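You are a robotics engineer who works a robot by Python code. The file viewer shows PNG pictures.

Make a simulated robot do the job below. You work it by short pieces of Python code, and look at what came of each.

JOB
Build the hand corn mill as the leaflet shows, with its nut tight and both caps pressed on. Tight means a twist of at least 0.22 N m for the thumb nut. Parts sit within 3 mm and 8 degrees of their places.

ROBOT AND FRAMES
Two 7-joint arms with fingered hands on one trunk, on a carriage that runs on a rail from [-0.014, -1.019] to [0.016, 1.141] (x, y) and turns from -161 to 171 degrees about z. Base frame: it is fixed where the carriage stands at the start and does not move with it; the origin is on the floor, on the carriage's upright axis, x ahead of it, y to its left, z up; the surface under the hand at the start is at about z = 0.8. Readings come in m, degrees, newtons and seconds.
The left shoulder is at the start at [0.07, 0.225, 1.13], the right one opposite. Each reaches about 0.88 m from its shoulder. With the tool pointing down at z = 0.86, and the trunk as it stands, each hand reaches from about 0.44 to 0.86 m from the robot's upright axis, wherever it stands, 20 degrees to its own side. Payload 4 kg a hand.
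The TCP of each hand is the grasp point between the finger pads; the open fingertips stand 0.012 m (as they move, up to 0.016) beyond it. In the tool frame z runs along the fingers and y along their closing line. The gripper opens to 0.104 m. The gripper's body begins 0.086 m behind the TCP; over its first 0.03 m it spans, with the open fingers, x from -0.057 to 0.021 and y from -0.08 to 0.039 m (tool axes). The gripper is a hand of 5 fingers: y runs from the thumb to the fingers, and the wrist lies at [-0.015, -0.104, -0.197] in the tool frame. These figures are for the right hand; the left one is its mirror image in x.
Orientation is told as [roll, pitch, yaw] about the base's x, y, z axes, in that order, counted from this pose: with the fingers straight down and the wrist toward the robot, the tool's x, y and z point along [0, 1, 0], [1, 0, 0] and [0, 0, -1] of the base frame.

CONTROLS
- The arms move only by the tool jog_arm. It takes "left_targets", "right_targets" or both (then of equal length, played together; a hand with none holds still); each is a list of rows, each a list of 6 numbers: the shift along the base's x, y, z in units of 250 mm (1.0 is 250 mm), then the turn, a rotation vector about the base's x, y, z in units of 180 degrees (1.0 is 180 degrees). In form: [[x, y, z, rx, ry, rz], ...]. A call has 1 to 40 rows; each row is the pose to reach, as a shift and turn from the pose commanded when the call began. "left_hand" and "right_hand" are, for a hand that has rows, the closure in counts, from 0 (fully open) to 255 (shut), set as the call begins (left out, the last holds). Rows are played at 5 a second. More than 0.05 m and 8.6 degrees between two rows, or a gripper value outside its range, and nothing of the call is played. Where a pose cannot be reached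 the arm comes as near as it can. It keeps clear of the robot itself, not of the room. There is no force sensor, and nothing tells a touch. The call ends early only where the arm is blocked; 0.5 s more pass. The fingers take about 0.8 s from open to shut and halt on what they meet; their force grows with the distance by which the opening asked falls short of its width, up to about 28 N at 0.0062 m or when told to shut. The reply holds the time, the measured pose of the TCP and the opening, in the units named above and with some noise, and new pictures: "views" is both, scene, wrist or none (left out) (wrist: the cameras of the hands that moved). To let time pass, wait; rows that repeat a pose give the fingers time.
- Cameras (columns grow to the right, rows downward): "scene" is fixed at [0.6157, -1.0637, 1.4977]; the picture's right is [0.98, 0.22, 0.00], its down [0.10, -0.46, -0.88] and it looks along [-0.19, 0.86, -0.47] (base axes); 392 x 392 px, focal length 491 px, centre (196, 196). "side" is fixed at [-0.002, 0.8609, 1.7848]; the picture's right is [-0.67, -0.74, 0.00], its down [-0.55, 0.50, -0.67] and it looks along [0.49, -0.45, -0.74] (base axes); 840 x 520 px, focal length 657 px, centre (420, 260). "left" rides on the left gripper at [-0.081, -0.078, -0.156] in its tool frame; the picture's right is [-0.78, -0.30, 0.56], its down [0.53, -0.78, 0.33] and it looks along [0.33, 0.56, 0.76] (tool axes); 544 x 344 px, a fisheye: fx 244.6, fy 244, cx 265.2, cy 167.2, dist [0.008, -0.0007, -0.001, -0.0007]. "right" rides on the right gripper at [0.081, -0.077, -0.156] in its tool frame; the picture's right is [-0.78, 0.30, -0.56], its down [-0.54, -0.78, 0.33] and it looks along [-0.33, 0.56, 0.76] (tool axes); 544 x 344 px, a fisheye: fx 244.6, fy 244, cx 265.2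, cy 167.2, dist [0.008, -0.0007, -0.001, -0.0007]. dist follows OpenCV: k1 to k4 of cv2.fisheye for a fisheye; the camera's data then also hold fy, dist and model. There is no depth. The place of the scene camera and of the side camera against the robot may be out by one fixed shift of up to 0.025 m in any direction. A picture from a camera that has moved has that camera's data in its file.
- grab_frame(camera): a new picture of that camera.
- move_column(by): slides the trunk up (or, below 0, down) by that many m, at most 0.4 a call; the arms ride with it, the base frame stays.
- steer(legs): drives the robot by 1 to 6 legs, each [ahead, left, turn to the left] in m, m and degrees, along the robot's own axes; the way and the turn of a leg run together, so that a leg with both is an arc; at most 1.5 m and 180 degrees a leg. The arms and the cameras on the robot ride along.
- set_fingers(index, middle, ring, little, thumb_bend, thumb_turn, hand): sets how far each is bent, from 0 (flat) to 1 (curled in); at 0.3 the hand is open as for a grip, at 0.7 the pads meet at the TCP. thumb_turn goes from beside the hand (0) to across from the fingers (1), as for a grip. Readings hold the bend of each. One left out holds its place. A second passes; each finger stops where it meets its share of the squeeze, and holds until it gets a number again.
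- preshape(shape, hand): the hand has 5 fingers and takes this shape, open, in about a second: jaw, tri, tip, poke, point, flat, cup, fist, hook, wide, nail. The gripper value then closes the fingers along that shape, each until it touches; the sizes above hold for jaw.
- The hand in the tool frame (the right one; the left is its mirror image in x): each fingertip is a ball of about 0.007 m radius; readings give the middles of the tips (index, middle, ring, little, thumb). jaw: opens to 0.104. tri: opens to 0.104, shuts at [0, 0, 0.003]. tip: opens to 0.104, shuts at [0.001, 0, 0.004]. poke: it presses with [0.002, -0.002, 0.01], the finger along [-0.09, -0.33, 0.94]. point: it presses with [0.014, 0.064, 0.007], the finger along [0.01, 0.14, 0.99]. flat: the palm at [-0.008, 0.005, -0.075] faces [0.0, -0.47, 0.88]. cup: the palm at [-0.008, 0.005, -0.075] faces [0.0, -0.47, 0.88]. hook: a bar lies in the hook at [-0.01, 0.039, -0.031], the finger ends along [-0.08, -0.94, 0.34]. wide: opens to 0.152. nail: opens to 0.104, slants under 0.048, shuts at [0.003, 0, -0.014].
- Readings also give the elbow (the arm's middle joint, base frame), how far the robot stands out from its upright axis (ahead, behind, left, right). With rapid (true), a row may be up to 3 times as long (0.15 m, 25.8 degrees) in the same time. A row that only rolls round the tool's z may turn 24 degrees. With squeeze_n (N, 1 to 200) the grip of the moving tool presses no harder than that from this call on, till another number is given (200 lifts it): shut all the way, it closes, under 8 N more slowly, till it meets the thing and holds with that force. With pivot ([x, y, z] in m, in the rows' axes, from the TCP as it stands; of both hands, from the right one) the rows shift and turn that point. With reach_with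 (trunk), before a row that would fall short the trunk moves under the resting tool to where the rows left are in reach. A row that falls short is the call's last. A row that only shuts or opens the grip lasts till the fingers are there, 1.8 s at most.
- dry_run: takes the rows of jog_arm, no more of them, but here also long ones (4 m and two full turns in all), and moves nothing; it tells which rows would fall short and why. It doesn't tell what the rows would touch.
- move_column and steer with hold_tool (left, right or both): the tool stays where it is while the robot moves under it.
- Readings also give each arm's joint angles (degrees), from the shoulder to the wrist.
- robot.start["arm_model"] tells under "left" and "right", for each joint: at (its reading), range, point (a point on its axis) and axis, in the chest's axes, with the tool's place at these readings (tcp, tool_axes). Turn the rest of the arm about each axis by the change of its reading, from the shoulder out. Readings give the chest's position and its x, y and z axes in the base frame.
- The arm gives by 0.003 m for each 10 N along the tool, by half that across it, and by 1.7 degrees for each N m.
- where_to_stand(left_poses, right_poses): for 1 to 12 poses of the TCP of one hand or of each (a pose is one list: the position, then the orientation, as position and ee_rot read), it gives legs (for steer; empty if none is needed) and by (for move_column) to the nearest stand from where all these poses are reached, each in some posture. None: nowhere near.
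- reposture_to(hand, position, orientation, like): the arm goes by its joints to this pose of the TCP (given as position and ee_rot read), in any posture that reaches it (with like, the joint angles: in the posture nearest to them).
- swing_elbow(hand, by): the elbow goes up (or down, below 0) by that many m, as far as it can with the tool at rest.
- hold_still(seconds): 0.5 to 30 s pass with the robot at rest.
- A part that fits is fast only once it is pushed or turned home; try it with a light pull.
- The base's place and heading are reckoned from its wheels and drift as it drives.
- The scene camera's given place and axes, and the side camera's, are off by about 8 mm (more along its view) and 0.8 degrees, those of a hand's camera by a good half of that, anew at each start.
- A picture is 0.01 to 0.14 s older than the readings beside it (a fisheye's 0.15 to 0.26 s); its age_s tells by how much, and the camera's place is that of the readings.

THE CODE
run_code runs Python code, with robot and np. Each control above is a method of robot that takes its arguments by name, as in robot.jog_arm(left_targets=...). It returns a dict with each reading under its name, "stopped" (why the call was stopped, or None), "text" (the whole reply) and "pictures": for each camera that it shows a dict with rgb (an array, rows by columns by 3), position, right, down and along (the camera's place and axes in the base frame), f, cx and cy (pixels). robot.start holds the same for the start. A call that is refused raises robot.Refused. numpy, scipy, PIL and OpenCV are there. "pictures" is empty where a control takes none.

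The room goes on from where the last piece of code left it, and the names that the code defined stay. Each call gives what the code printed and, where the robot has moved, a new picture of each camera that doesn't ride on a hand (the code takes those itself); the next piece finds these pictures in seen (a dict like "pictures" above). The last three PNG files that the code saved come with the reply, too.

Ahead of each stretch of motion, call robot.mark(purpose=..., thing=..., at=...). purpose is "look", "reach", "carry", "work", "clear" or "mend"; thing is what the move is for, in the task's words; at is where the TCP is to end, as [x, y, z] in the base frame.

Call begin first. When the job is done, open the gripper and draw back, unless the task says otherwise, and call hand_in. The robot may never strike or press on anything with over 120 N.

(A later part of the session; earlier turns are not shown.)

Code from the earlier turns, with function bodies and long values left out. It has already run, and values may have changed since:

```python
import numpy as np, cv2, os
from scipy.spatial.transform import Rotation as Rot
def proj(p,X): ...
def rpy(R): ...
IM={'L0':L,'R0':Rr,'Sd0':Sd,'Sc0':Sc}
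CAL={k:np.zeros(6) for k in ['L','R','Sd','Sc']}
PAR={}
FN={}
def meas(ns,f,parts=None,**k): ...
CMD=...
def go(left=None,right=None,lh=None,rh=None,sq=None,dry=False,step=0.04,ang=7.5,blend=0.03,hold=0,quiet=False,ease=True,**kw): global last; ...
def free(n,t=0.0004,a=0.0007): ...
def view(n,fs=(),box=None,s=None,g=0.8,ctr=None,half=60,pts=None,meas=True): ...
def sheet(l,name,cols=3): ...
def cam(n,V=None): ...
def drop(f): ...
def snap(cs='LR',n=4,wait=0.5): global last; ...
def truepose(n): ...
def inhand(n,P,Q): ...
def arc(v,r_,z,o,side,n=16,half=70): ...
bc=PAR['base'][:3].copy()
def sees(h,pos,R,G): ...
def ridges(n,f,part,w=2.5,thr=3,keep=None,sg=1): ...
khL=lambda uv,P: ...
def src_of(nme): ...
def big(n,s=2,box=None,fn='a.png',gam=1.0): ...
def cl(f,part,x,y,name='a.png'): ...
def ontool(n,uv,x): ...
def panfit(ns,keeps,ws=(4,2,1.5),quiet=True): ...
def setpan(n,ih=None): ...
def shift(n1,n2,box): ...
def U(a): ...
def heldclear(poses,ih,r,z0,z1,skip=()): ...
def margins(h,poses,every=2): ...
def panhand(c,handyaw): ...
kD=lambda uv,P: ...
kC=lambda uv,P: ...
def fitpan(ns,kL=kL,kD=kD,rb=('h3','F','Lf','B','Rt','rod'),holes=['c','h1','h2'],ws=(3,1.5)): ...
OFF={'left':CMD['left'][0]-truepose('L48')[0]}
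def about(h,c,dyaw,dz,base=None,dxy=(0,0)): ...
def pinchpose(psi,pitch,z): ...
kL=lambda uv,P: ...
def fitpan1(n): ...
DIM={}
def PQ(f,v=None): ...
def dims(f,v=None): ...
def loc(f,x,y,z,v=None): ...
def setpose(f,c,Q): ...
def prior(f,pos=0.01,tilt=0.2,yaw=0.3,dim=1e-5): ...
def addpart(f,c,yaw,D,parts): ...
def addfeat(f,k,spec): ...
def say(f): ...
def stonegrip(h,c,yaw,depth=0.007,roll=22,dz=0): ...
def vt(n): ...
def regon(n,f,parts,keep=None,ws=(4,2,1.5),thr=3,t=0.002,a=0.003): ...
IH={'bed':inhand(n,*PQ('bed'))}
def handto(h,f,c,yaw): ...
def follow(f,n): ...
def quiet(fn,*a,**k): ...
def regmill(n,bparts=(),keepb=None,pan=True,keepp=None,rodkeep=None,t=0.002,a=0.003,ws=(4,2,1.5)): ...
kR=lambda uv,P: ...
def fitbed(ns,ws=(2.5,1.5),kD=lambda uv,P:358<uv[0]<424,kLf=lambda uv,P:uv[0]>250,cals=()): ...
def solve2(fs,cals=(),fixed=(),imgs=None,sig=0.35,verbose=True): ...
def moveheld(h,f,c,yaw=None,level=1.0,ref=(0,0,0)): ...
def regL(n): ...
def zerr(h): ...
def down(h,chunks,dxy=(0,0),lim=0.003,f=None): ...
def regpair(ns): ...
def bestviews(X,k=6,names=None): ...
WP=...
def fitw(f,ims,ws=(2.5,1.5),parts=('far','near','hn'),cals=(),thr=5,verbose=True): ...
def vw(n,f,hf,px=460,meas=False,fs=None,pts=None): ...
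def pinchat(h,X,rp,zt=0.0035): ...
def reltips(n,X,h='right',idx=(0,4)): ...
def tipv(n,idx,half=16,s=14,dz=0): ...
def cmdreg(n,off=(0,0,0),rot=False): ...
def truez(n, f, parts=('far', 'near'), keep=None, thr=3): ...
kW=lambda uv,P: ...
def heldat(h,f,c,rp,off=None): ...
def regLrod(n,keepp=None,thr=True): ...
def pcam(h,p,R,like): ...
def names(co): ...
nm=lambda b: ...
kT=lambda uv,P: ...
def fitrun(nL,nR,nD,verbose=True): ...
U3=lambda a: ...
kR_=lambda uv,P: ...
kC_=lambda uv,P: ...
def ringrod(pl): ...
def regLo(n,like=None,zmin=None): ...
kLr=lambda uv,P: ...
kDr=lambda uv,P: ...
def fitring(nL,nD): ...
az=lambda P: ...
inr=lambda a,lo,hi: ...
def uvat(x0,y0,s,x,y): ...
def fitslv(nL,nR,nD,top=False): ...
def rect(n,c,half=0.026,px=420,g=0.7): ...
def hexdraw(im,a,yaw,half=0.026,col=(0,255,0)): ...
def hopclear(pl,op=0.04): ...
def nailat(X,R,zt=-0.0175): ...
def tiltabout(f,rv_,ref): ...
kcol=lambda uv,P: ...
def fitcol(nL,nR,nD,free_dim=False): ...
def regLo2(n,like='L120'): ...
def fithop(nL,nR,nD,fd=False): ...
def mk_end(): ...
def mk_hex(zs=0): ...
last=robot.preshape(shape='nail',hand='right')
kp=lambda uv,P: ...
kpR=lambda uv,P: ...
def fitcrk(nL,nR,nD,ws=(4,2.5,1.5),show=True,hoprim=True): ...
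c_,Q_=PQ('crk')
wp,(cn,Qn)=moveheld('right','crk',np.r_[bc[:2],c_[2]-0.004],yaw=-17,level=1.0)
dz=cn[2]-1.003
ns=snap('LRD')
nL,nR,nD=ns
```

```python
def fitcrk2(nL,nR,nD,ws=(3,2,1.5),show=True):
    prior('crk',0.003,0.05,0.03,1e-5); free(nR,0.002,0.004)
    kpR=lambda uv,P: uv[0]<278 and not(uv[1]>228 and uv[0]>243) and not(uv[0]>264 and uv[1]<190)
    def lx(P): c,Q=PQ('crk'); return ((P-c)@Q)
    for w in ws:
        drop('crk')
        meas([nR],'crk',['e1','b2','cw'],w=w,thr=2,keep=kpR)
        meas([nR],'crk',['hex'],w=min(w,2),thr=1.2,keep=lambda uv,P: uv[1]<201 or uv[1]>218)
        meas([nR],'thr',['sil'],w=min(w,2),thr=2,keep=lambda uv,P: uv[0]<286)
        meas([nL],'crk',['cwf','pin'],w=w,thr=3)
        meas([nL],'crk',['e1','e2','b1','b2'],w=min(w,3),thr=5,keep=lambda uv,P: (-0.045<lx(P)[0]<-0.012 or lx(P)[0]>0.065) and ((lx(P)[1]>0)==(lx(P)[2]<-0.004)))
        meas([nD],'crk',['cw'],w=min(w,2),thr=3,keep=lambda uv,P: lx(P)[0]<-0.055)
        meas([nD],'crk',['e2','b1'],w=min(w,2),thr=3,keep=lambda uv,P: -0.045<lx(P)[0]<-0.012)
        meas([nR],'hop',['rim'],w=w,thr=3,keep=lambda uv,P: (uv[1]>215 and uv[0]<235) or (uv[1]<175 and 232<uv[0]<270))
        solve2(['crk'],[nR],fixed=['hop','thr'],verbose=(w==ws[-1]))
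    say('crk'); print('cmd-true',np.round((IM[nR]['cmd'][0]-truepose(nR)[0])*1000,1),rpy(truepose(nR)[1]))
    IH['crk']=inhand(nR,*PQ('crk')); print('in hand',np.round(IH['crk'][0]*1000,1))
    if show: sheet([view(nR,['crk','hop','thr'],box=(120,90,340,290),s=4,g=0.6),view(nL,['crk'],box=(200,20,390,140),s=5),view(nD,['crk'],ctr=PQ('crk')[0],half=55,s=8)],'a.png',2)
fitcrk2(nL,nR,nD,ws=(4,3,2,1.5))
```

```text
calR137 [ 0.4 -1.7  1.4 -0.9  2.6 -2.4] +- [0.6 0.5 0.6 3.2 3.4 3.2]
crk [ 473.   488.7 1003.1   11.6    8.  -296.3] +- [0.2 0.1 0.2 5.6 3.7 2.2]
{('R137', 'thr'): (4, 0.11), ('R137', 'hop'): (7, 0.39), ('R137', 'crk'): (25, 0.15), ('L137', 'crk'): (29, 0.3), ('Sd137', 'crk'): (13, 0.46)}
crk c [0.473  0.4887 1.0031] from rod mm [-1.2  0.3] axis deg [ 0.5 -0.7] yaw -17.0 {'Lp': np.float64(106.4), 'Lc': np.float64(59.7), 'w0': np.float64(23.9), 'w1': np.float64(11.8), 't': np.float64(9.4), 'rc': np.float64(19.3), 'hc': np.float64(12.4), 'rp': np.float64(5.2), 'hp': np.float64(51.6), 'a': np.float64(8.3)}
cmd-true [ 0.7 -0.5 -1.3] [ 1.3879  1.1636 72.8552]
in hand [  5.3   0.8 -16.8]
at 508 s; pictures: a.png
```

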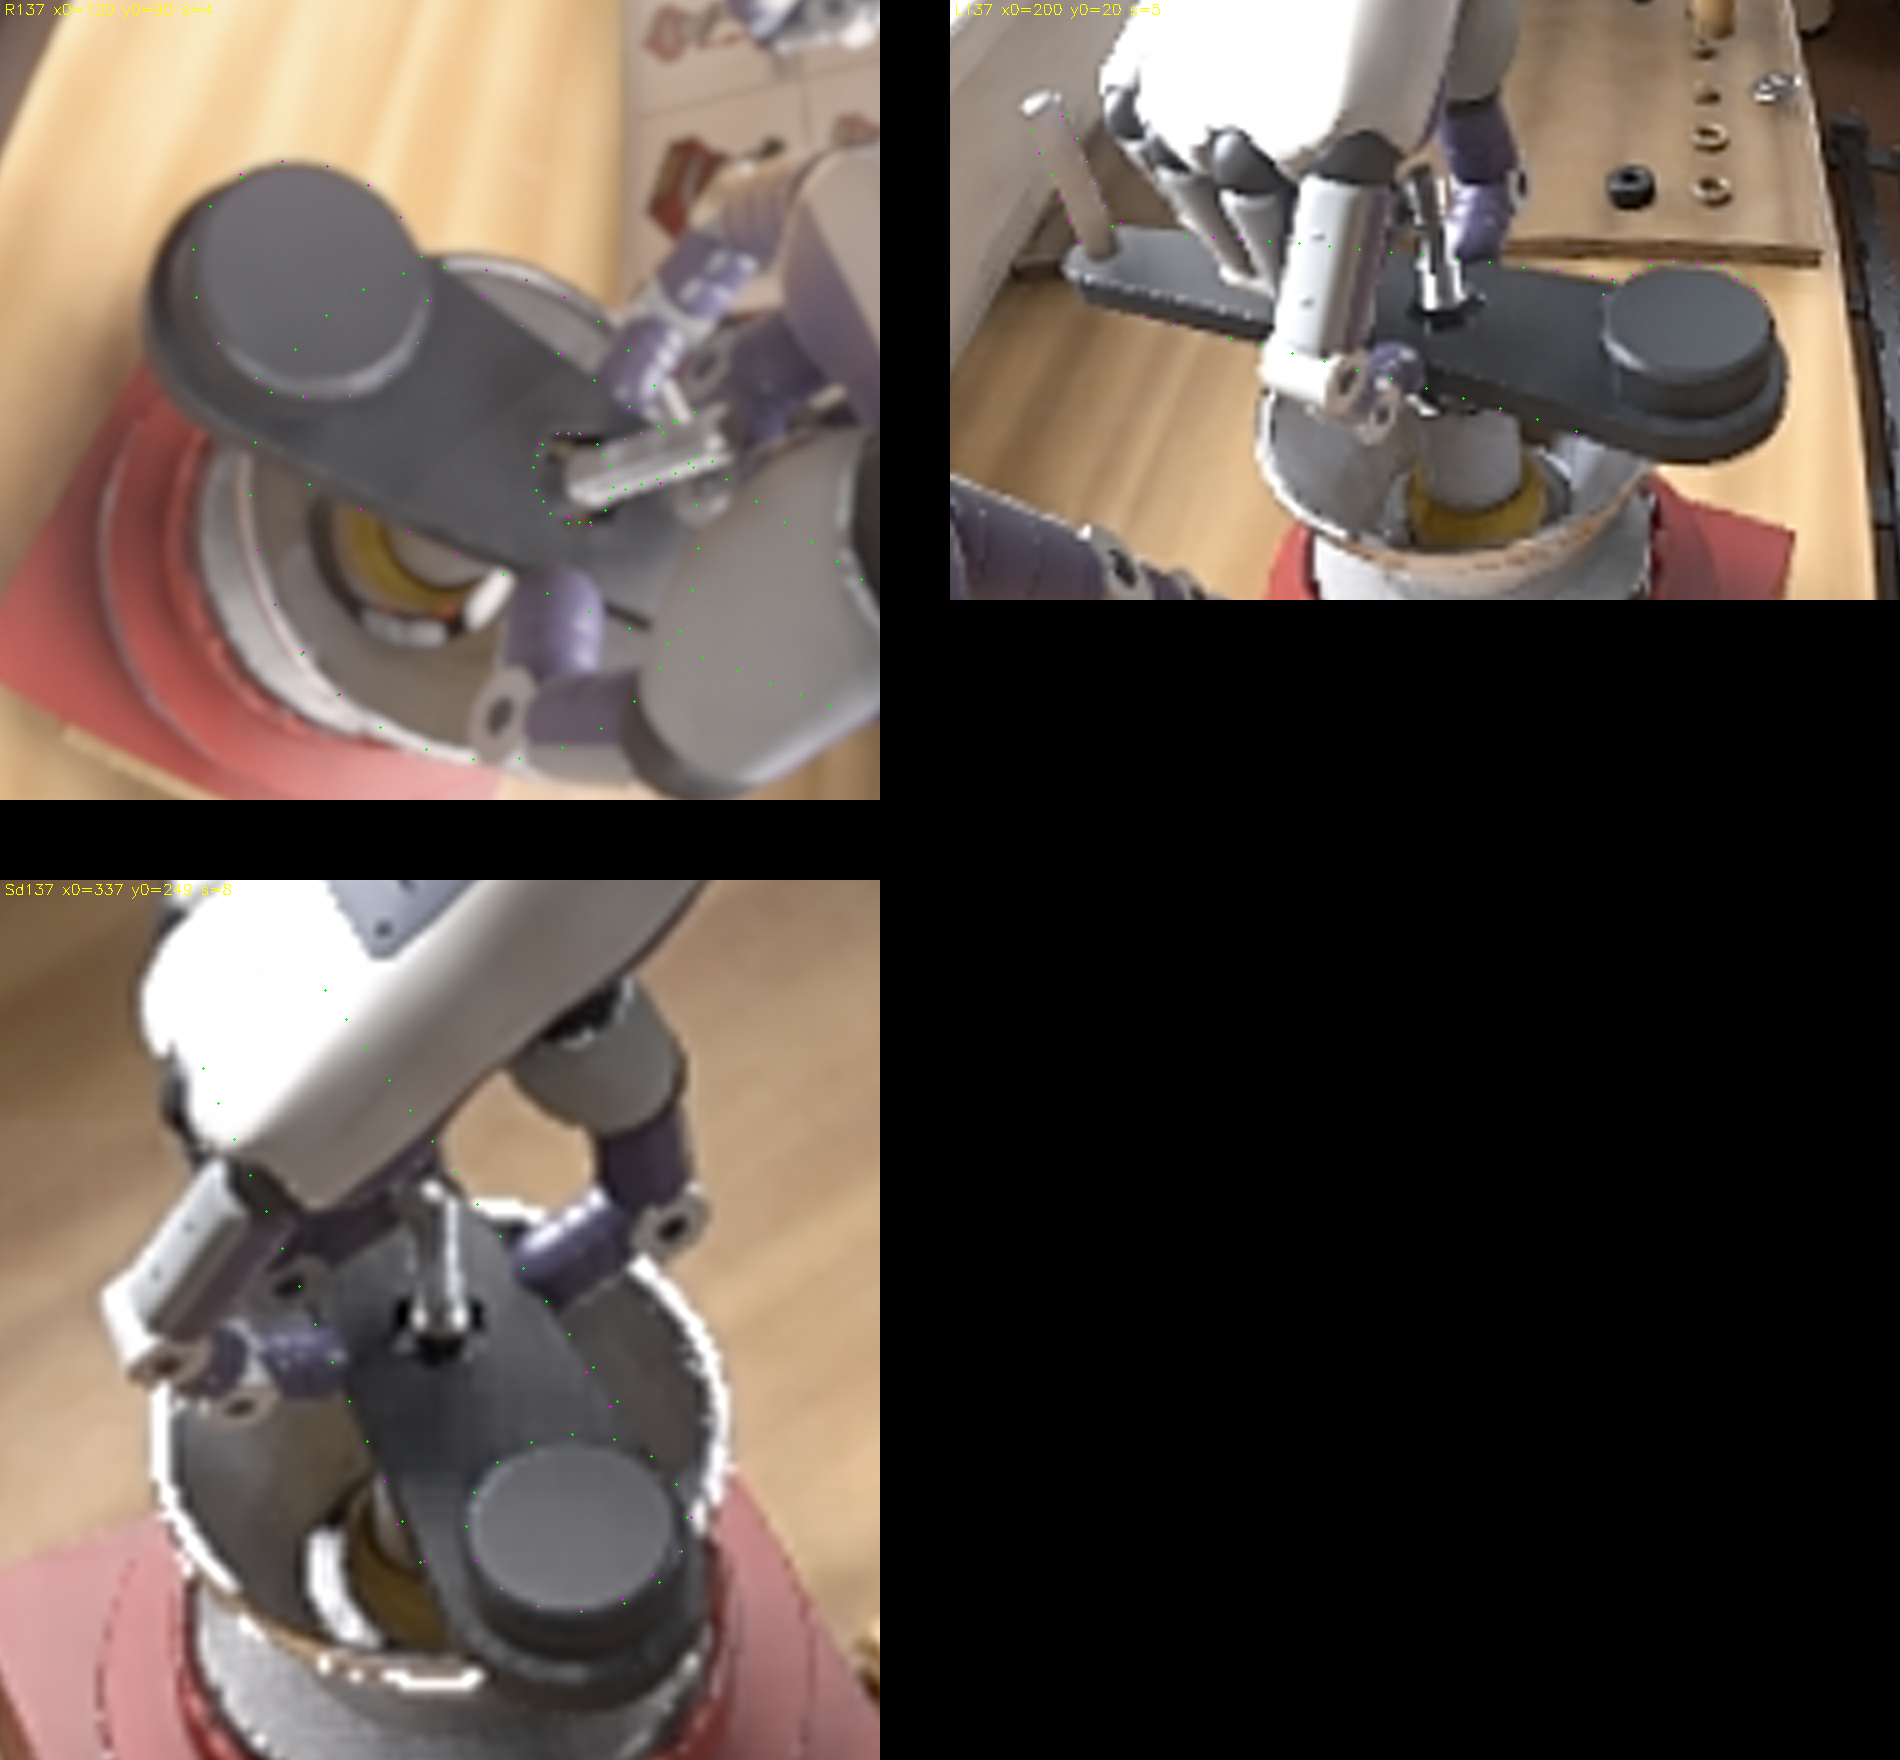

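```python
ref_n=nR; refL=nL
ok=down('right',[(0.0115,0.0025)],dxy=(0.001,-0.0003),f='crk')
print(ok,zerr('right'),last['right_opening'])
ns=snap('LRD'); nL,nR,nD=ns
regLo2(nL); cmdreg(nR,(0.0007,-0.0005,-0.0005))
print('in hand shift',shift(ref_n,nR,(160,125,232,195)))
sheet([view(nR,['crk','thr'],box=(120,90,340,290),s=4,g=0.6),view(nL,['crk'],box=(200,20,390,140),s=5),view(nD,['crk'],ctr=PQ('crk')[0],half=55,s=8)],'a.png',2)
```

```text
t 511.3 right pos [0.4787, 0.4882, 0.9748] err mm [-0.4  2.9  1.3] rot [1.3, 1.2, 73.0] open 0.0314 q [87.4, 0.7, -99.2, 84.0, -99.1, 45.3, -165.2]
True 0.001327731298531809 0.0314
L138 tcp from cam [0.4772 0.656  1.0202] [-22.2   -0.47 -60.03] minus cmd mm [ 0.8 -1.5  0.2]
R138 tcp from cam [0.4783 0.4866 0.9743] [ 1.39  1.2  72.91] minus cmd mm [-0.8  1.3  0.8]
left picture moved (array([-0.16, -0.27]), 0.97) (array([ 0.03, -0.09]), 0.971)
in hand shift (array([-0.54, -0.6 ]), 0.987)
at 513 s; pictures: scene, side, a.png
```

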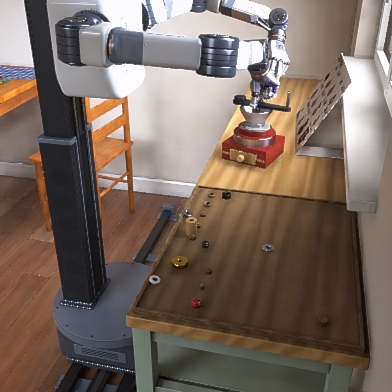

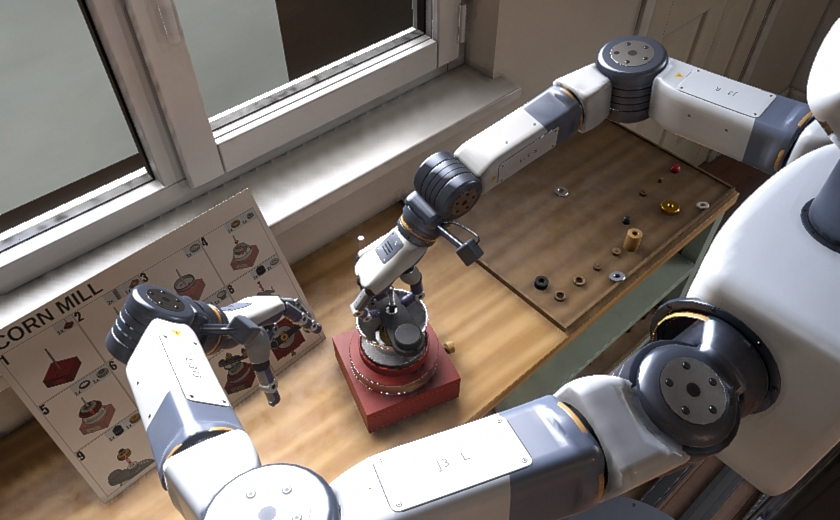

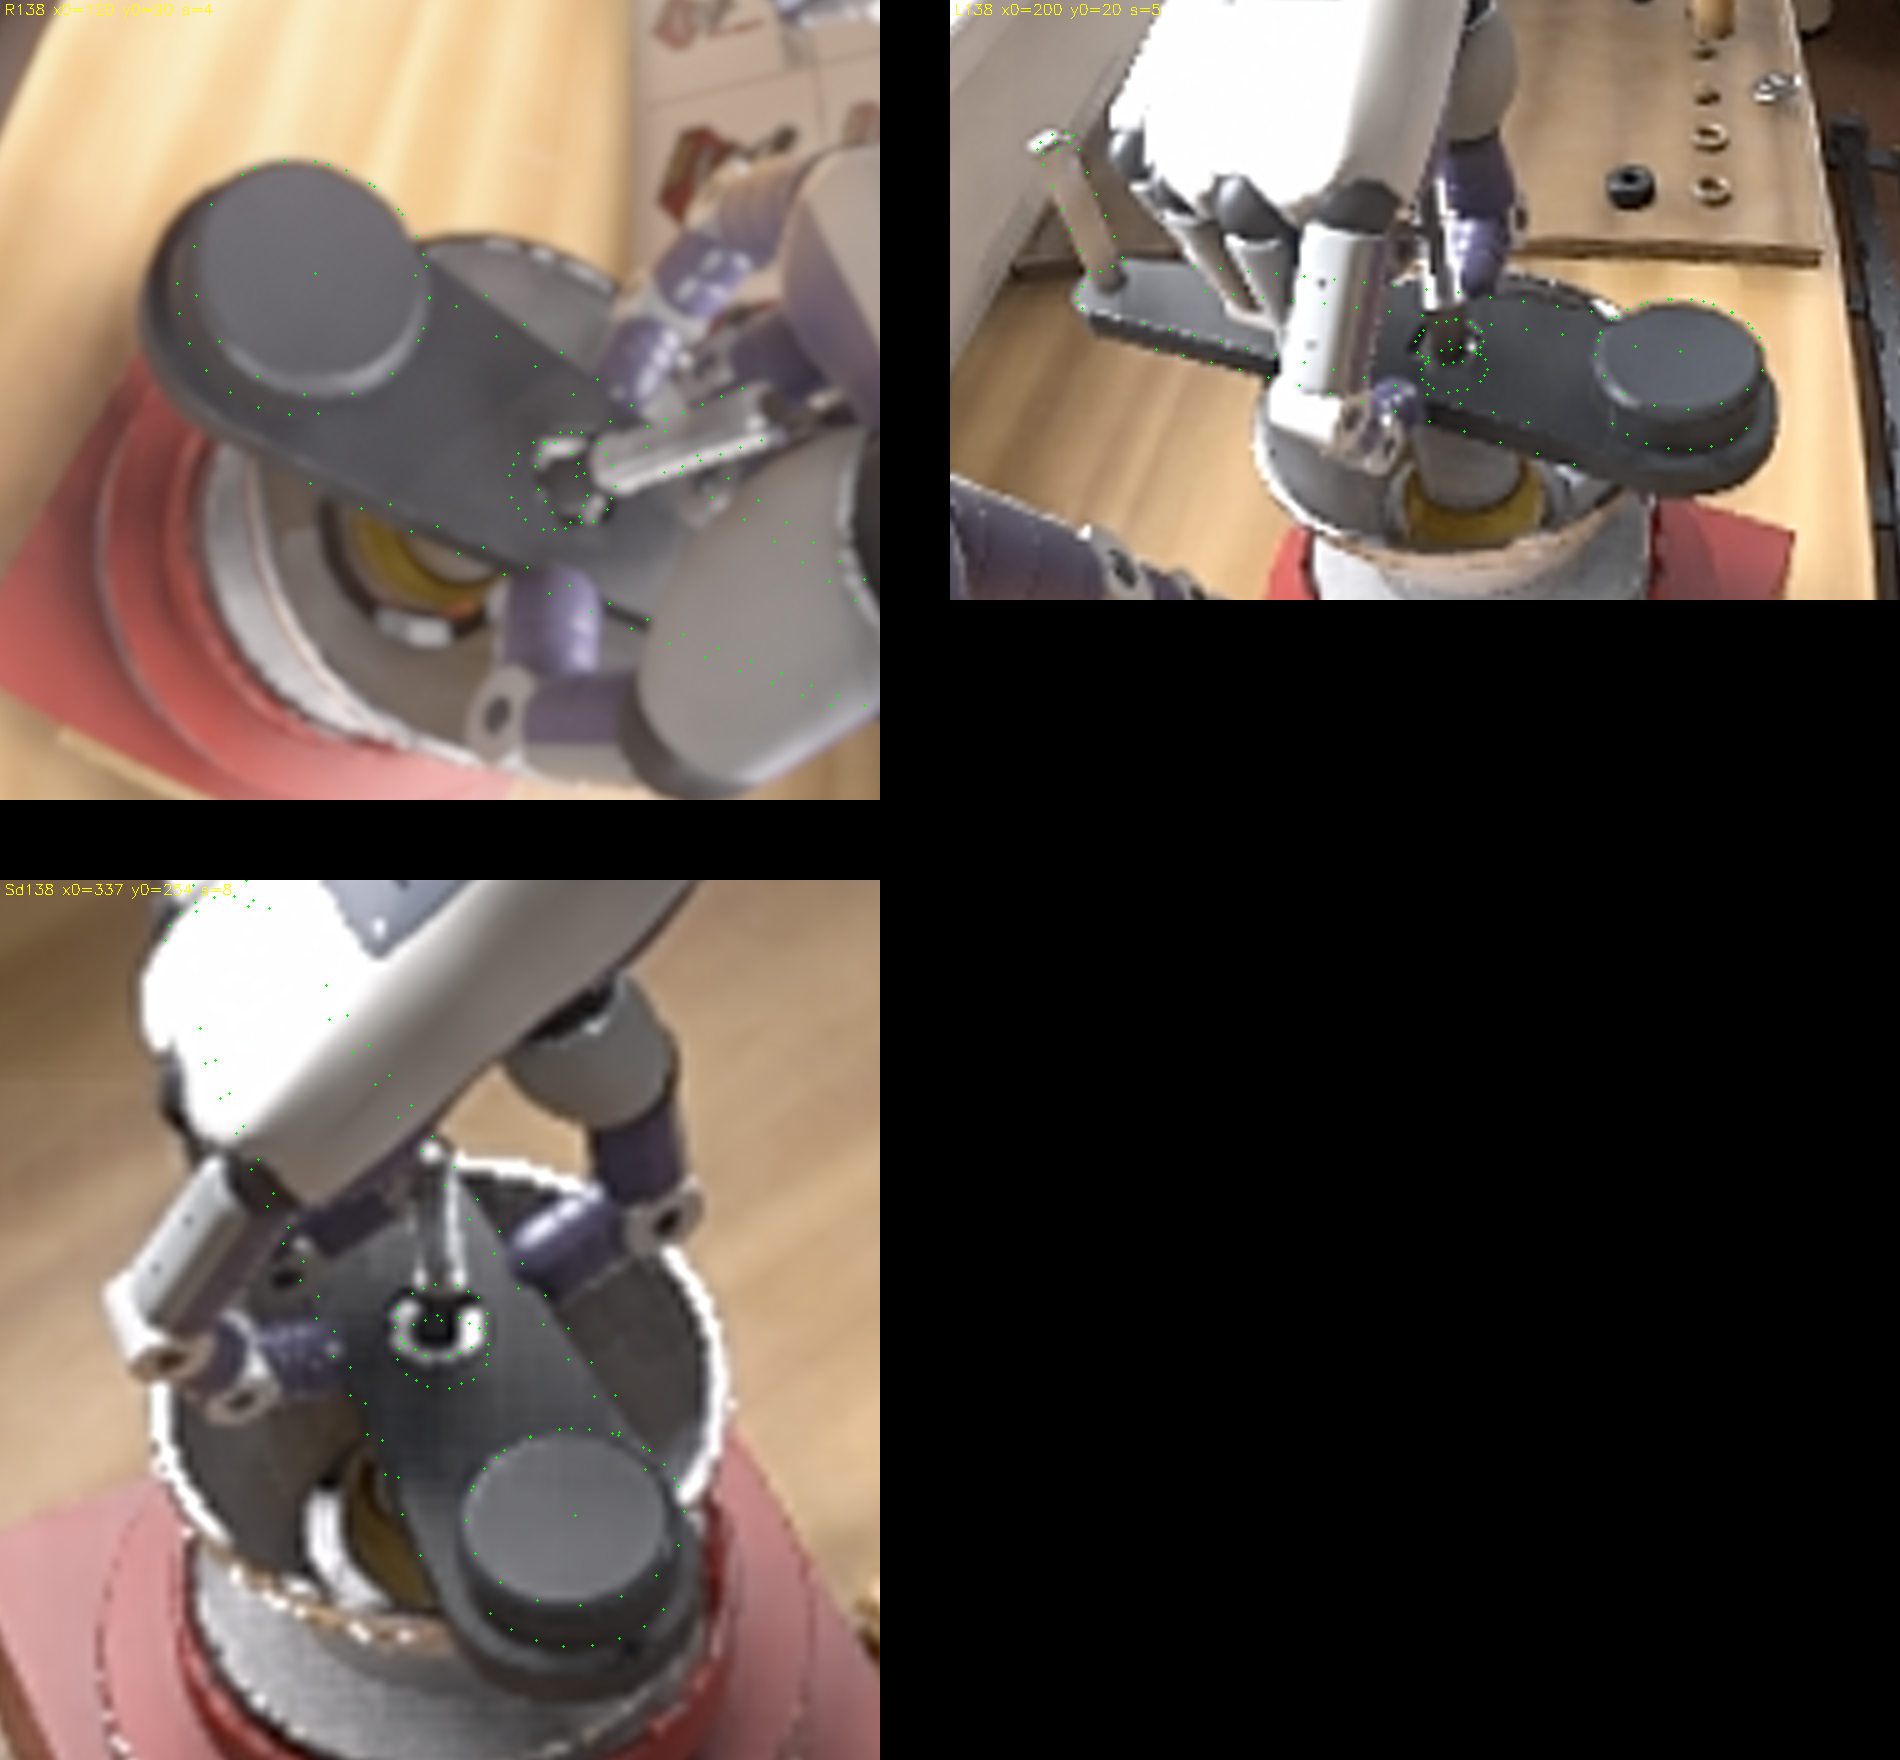

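```python
fitcrk2(nL,nR,nD,ws=(3,2,1.5))
print(np.round(np.array(last['right_fingertips'])*1000,1))
```

```text
calR138 [ 1.8 -0.4 -2.6 -5.7  1.  -2.3] +- [0.6 0.5 0.6 3.2 3.5 3.4]
crk [ 475.   487.3  989.8  -16.    12.1 -295.4] +- [0.2 0.1 0.2 5.9 4.  2.2]
{('R138', 'thr'): (2, 0.1), ('R138', 'hop'): (10, 0.66), ('R138', 'crk'): (23, 0.14), ('L138', 'crk'): (31, 0.24), ('Sd138', 'crk'): (14, 0.64)}
crk c [0.475  0.4873 0.9898] from rod mm [ 0.8 -1. ] axis deg [0.7 0.9] yaw -16.9 {'Lp': np.float64(106.4), 'Lc': np.float64(59.7), 'w0': np.float64(23.9), 'w1': np.float64(11.8), 't': np.float64(9.4), 'rc': np.float64(19.3), 'hc': np.float64(12.4), 'rp': np.float64(5.2), 'hp': np.float64(51.6), 'a': np.float64(8.3)}
cmd-true [-1.   0.2  2.2] [ 1.3453  1.5344 72.7757]
in hand [  6.    0.1 -18.3]
[[  3.1  22.5 -12.6]
 [ -8.8  -1.8 -59.3]
 [-24.3  -4.2 -66.3]
 [-36.8  -6.2 -70.6]
 [  2.4 -24.4 -13.5]]
at 513 s; pictures: a.png
```

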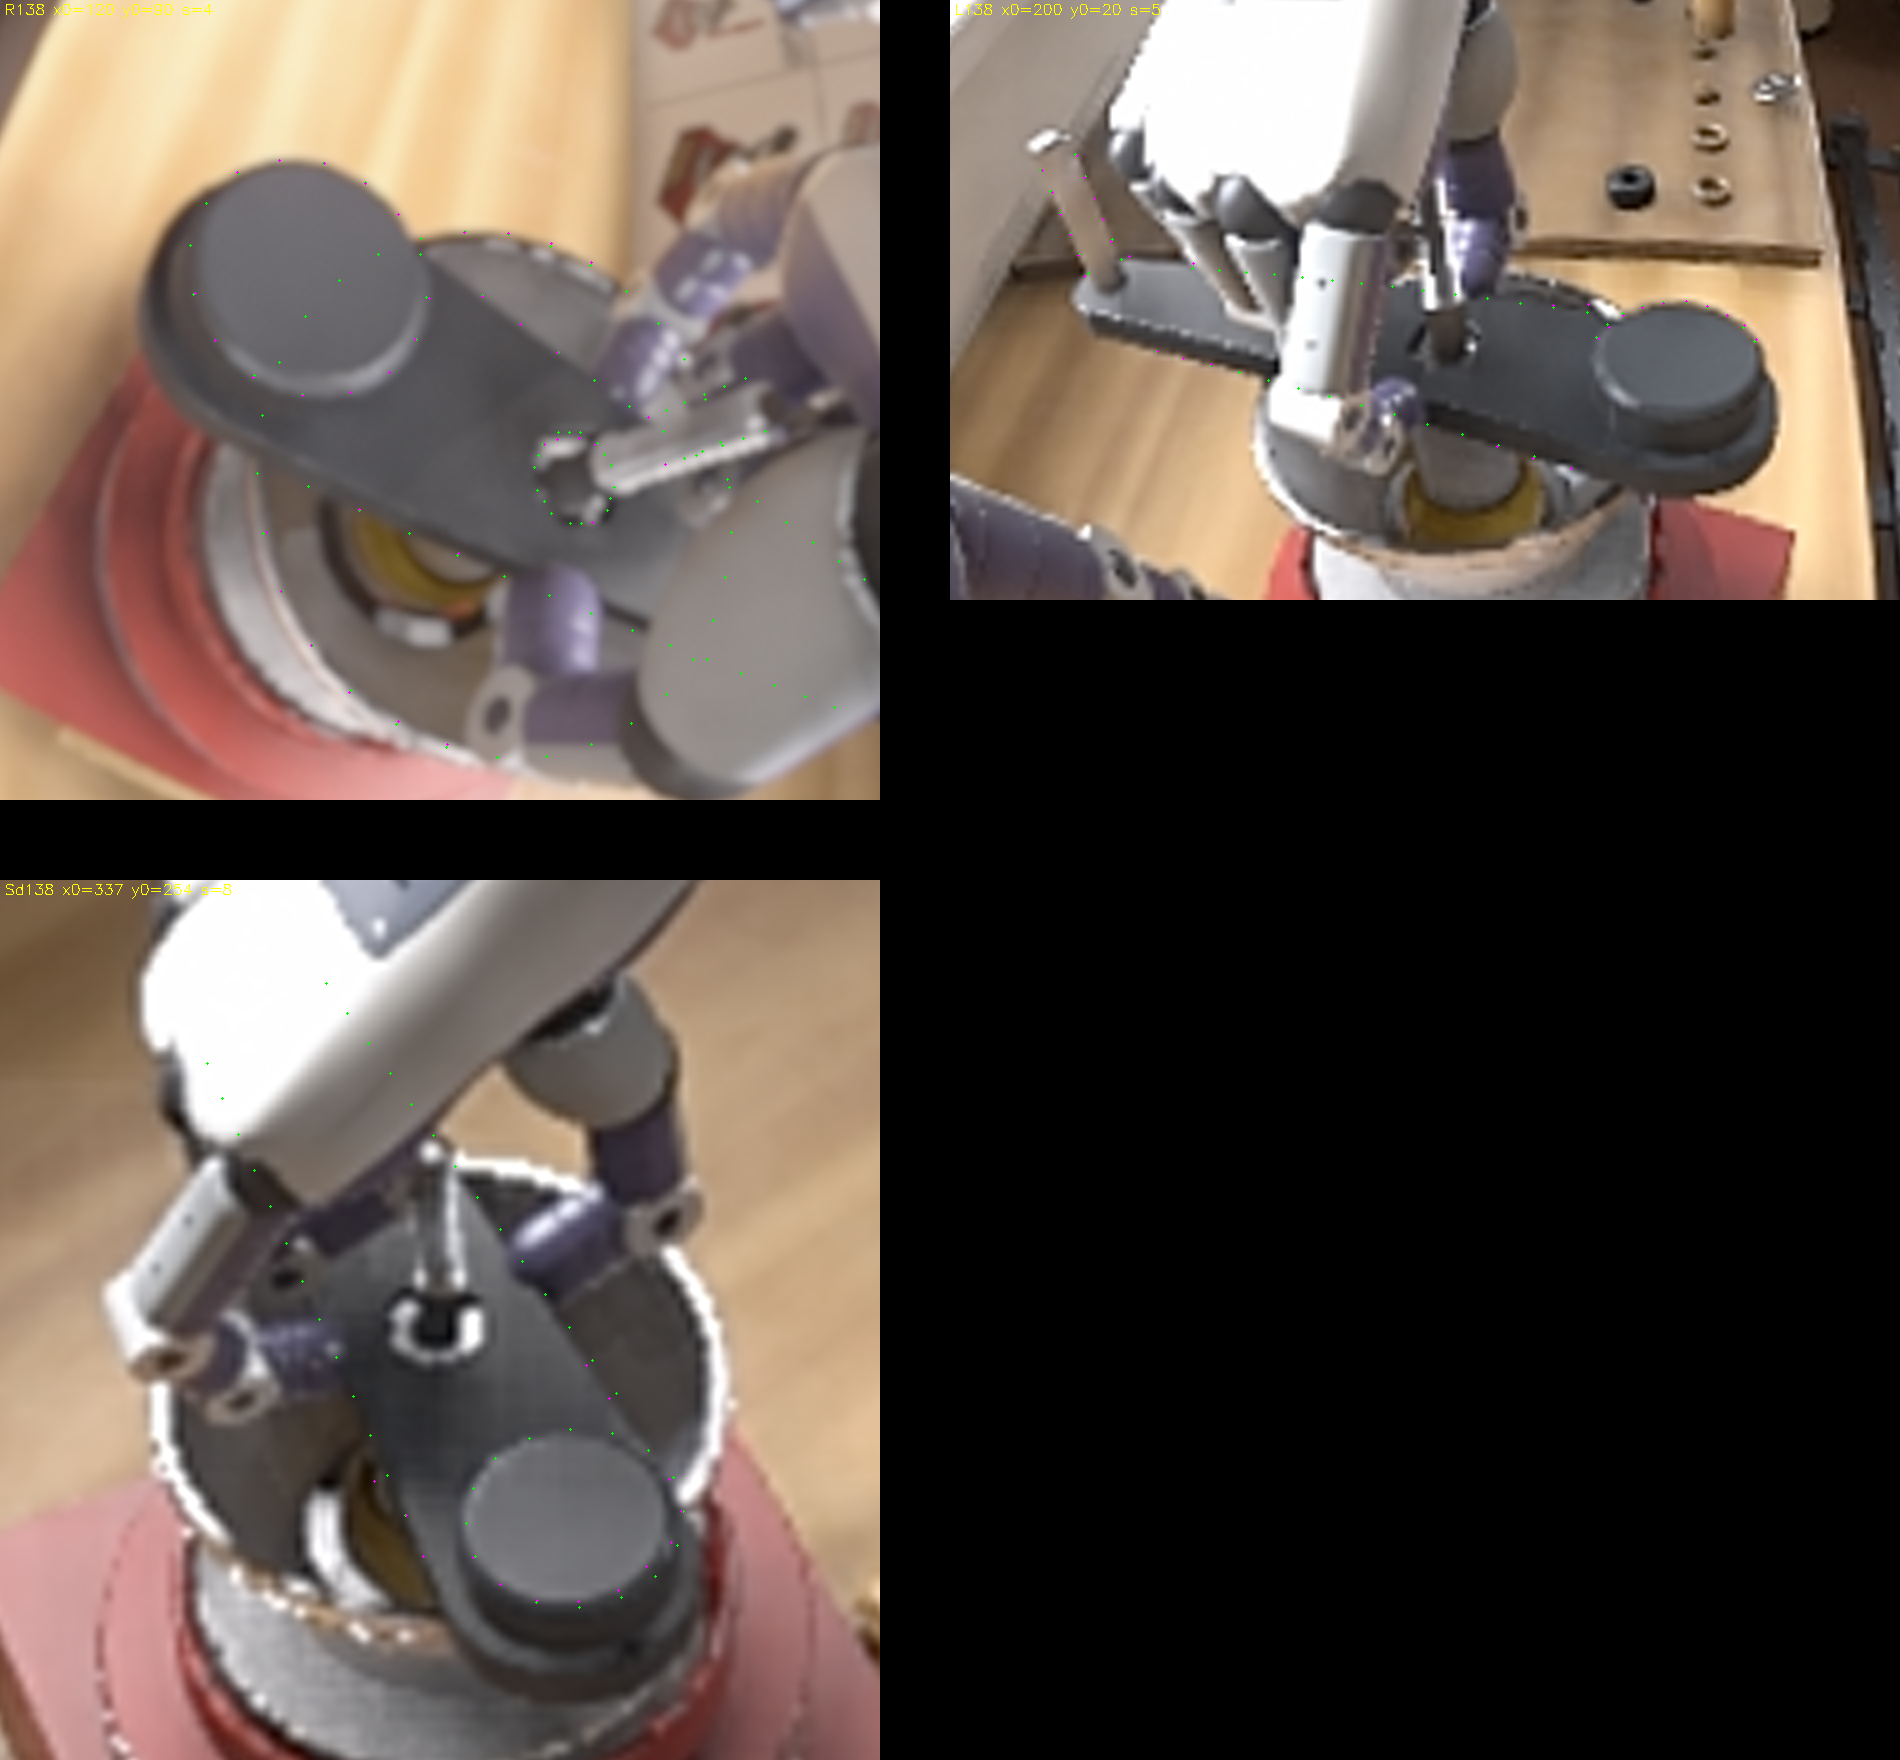

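```python
ref_n=nR; refL=nL
ok=down('right',[(0.003,0.0015)],f='crk')
print(ok,zerr('right'),last['right_opening'])
robot.mark(purpose='clear',thing='crank',at=[float(x) for x in CMD['right'][0]+[0,0,0.1]])
go(right=[(CMD['right'][0],None)],rh=135,hold=2)
print(last['right_opening'],zerr('right'))
ns=snap('LRD'); nL,nR,nD=ns
regLo2(nL); cmdreg(nR,(0.000,-0.0005,0.0005))
PAR['crk'][:3]=[bc[0],bc[1],0.987]; PAR['crk'][3:5]=0; drop('crk')
sheet([view(nR,['crk','thr'],box=(120,90,340,290),s=4,g=0.6),view(nL,['crk'],box=(200,20,390,140),s=5),view(nD,['crk'],ctr=PQ('crk')[0],half=55,s=8)],'a.png',2)
```

```text
t 515.2 right pos [0.4797, 0.4877, 0.9708] err mm [0.6 2.4 0.3] rot [1.3, 1.1, 73.0] open 0.0313 q [87.1, 0.7, -99.3, 83.9, -99.3, 45.1, -165.1]
True 0.00032773129853180816 0.0313
t 516.9 right pos [0.4785, 0.4871, 0.9705] err mm [-0.6  1.8  0. ] rot [1.4, 1.2, 73.0] open 0.0491 q [87.0, 0.7, -99.4, 83.9, -99.4, 45.1, -165.2]
0.0491 2.7731298531841198e-05
L139 tcp from cam [0.4771 0.656  1.0202] [-22.19  -0.47 -60.04] minus cmd mm [ 0.7 -1.5  0.2]
R139 tcp from cam [0.4775 0.4872 0.9707] [ 1.4   1.13 72.91] minus cmd mm [-1.6  1.8  0.2]
left picture moved (array([-0.14, -0.36]), 0.973) (array([-0.13, -0.15]), 0.972)
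at 518 s; pictures: scene, side, a.png
```

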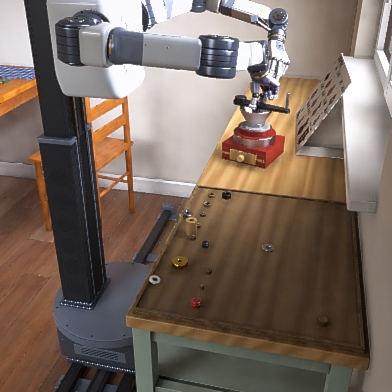

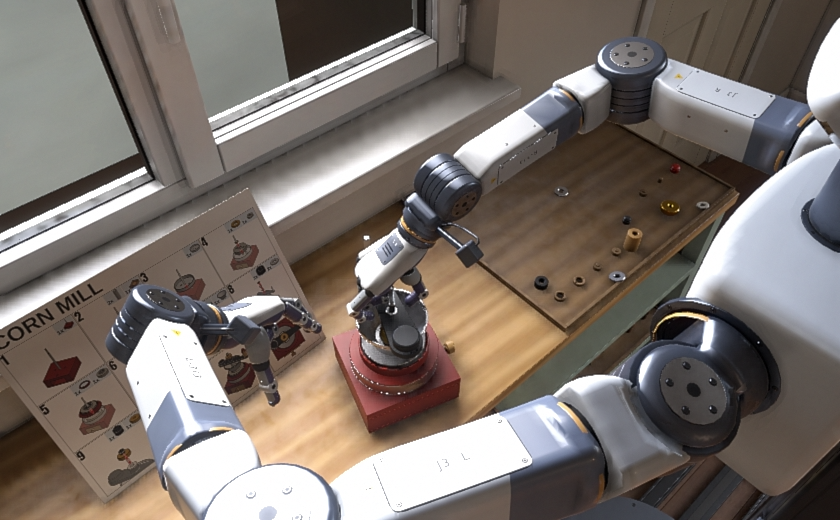

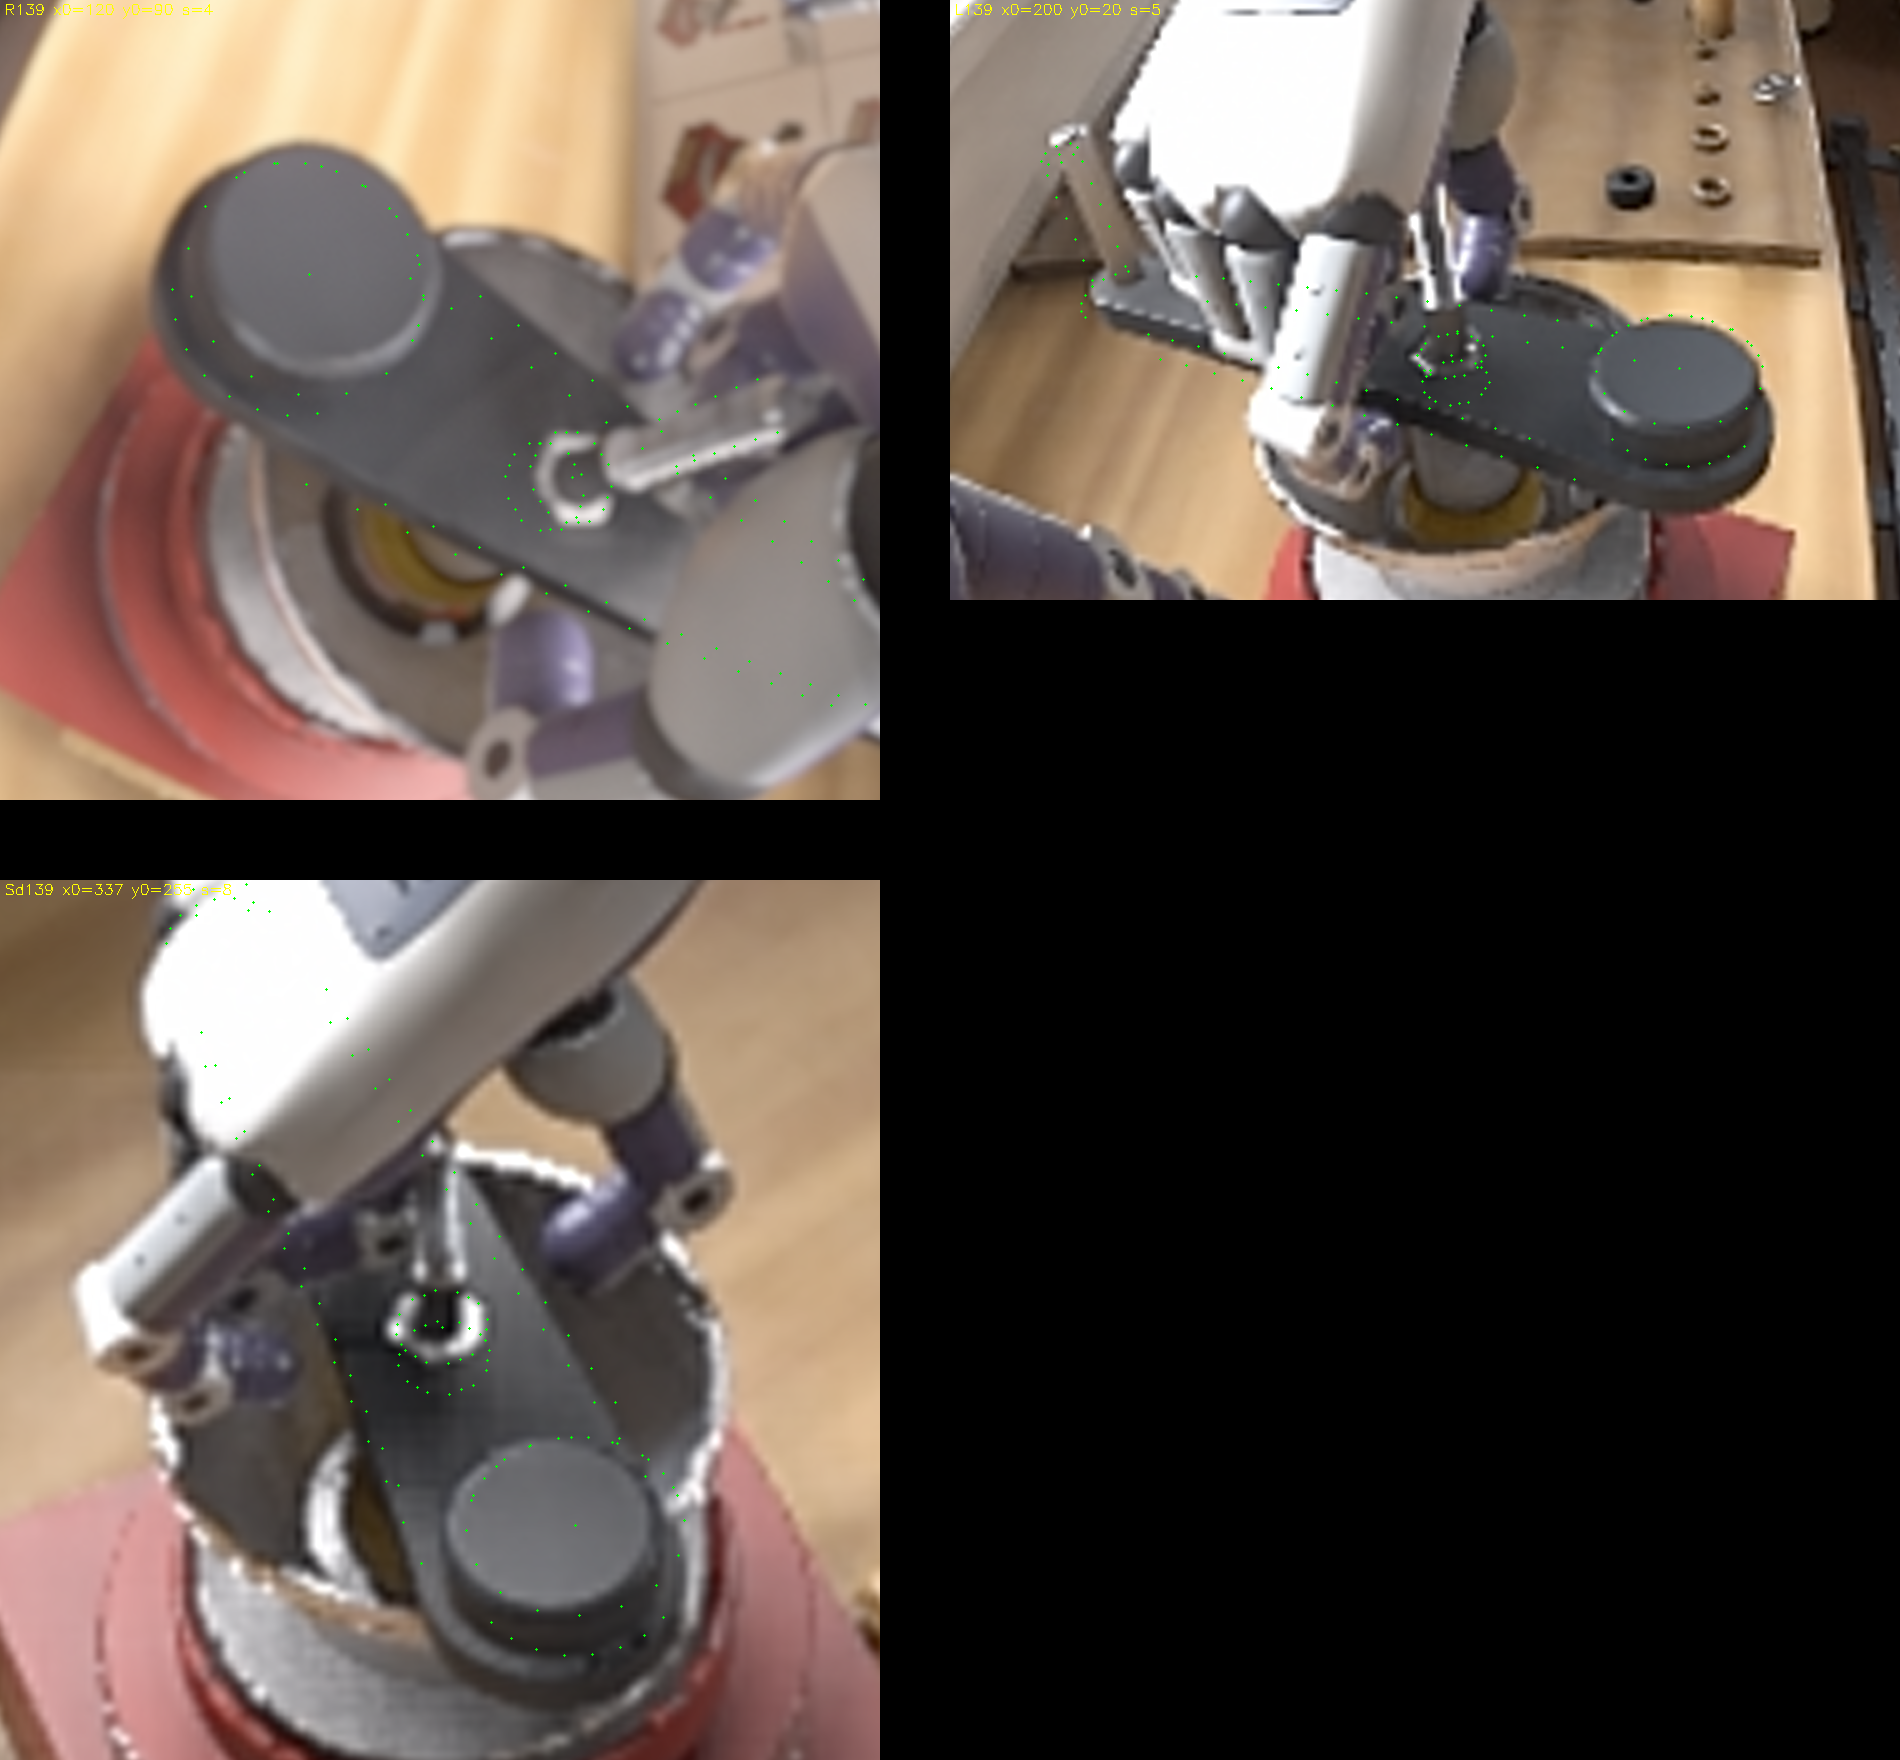

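```python
print(WP); print([k for k in PAR])
for k in PAR:
    if k.startswith('w'): print(k,DIM.get(k),np.round(PAR[k],4))
PAR['crk'][5]=np.radians(-21)
XA=np.array([0.579,-0.075,0.814])
print(bestviews(XA,12))
```

```text
{'far': ('far', '0,0,0,r', 12, 75), 'near': ('near', '0,0,-h,r', 12, 75), 'hn': ('near', '0,0,0,ri', 6, 70), 'hf': ('far', '0,0,-h,ri', 6, 60), 'top': ('circ', '0,0,0,r', 20), 'cc': ('pt', '0,0,0')}
['base', 'p_crankhole', 'p_bed', 'p_spacer', 'p_pan', 'p_pan2', 'p_pan3', 'p_sleeve', 'p_grip', 'p_leafTR', 'p_leafBR', 'runner', 'hub', 'd1', 'd2', '_t', 'runner2', 'hub2', 'spacer', 'brassw', 'ringA', 'ringB', 'washB', 'washA', 'cweight', 'grip', 'nut', 'white', 'bcap', 'rcap', 'collar', 'p_brassw', 'p_ringA', 'p_ringB', 'p_washB', 'p_washA', 'p_nut', 'p_d2', 'runner3', 'runH', 'runner4', 'p_d1', 'dH', 'drawer', 'pan', 'bed', 'bw', 'wB', 'ww', 'thr', 'ring', 'run', 'slv', 'col', 'hop', 'crk']
washB None [0.3508 0.0371 0.8169 0.0135 0.8139]
washA None [ 0.5787 -0.0748  0.815   0.0135  0.812 ]
white None [ 0.3478 -0.2569  0.8178  0.012   0.8148]
wB ['r', 'ri', 'h'] [0.3505 0.0406 0.8218 0.0983 0.3245 0.     0.0143 0.006  0.003 ]
ww ['r', 'ri', 'h'] [ 0.3482 -0.2569  0.8183  0.0726  0.2572 -0.      0.0114  0.005   0.003 ]
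[(np.float64(0.89), 'R133'), (np.float64(0.89), 'R134'), (np.float64(0.92), 'R135'), (np.float64(0.97), 'R132'), (np.float64(1.01), 'R124'), (np.float64(1.05), 'R125'), (np.float64(1.06), 'R126'), (np.float64(1.07), 'R121'), (np.float64(1.07), 'R122'), (np.float64(1.11), 'R120'), (np.float64(1.11), 'R123'), (np.float64(1.21), 'L22')]
at 518 s; pictures: none, as the robot has not moved
```

```python
print(DIM['bw'],np.round(PAR['bw'],4))
addpart('wA',[0.5787,-0.0748,0.8144],0,{'r':0.0140,'ri':0.0055,'h':0.003},WP)
ims=['R132','R133','R135','R124','R121','R120','R123']
for n in ims:
    if n not in CAL: cmdreg(n,(-0.001,-0.001,0))
sheet([view(n,['wA'],ctr=XA,half=26,s=9,g=0.7) for n in ims+['Sd139']],'a.png',4)
```

```text
['r', 'ri', 'h'] [0.4742 0.4884 0.9032 0.     0.     0.     0.0138 0.0059 0.0029]
at 518 s; pictures: a.png
```

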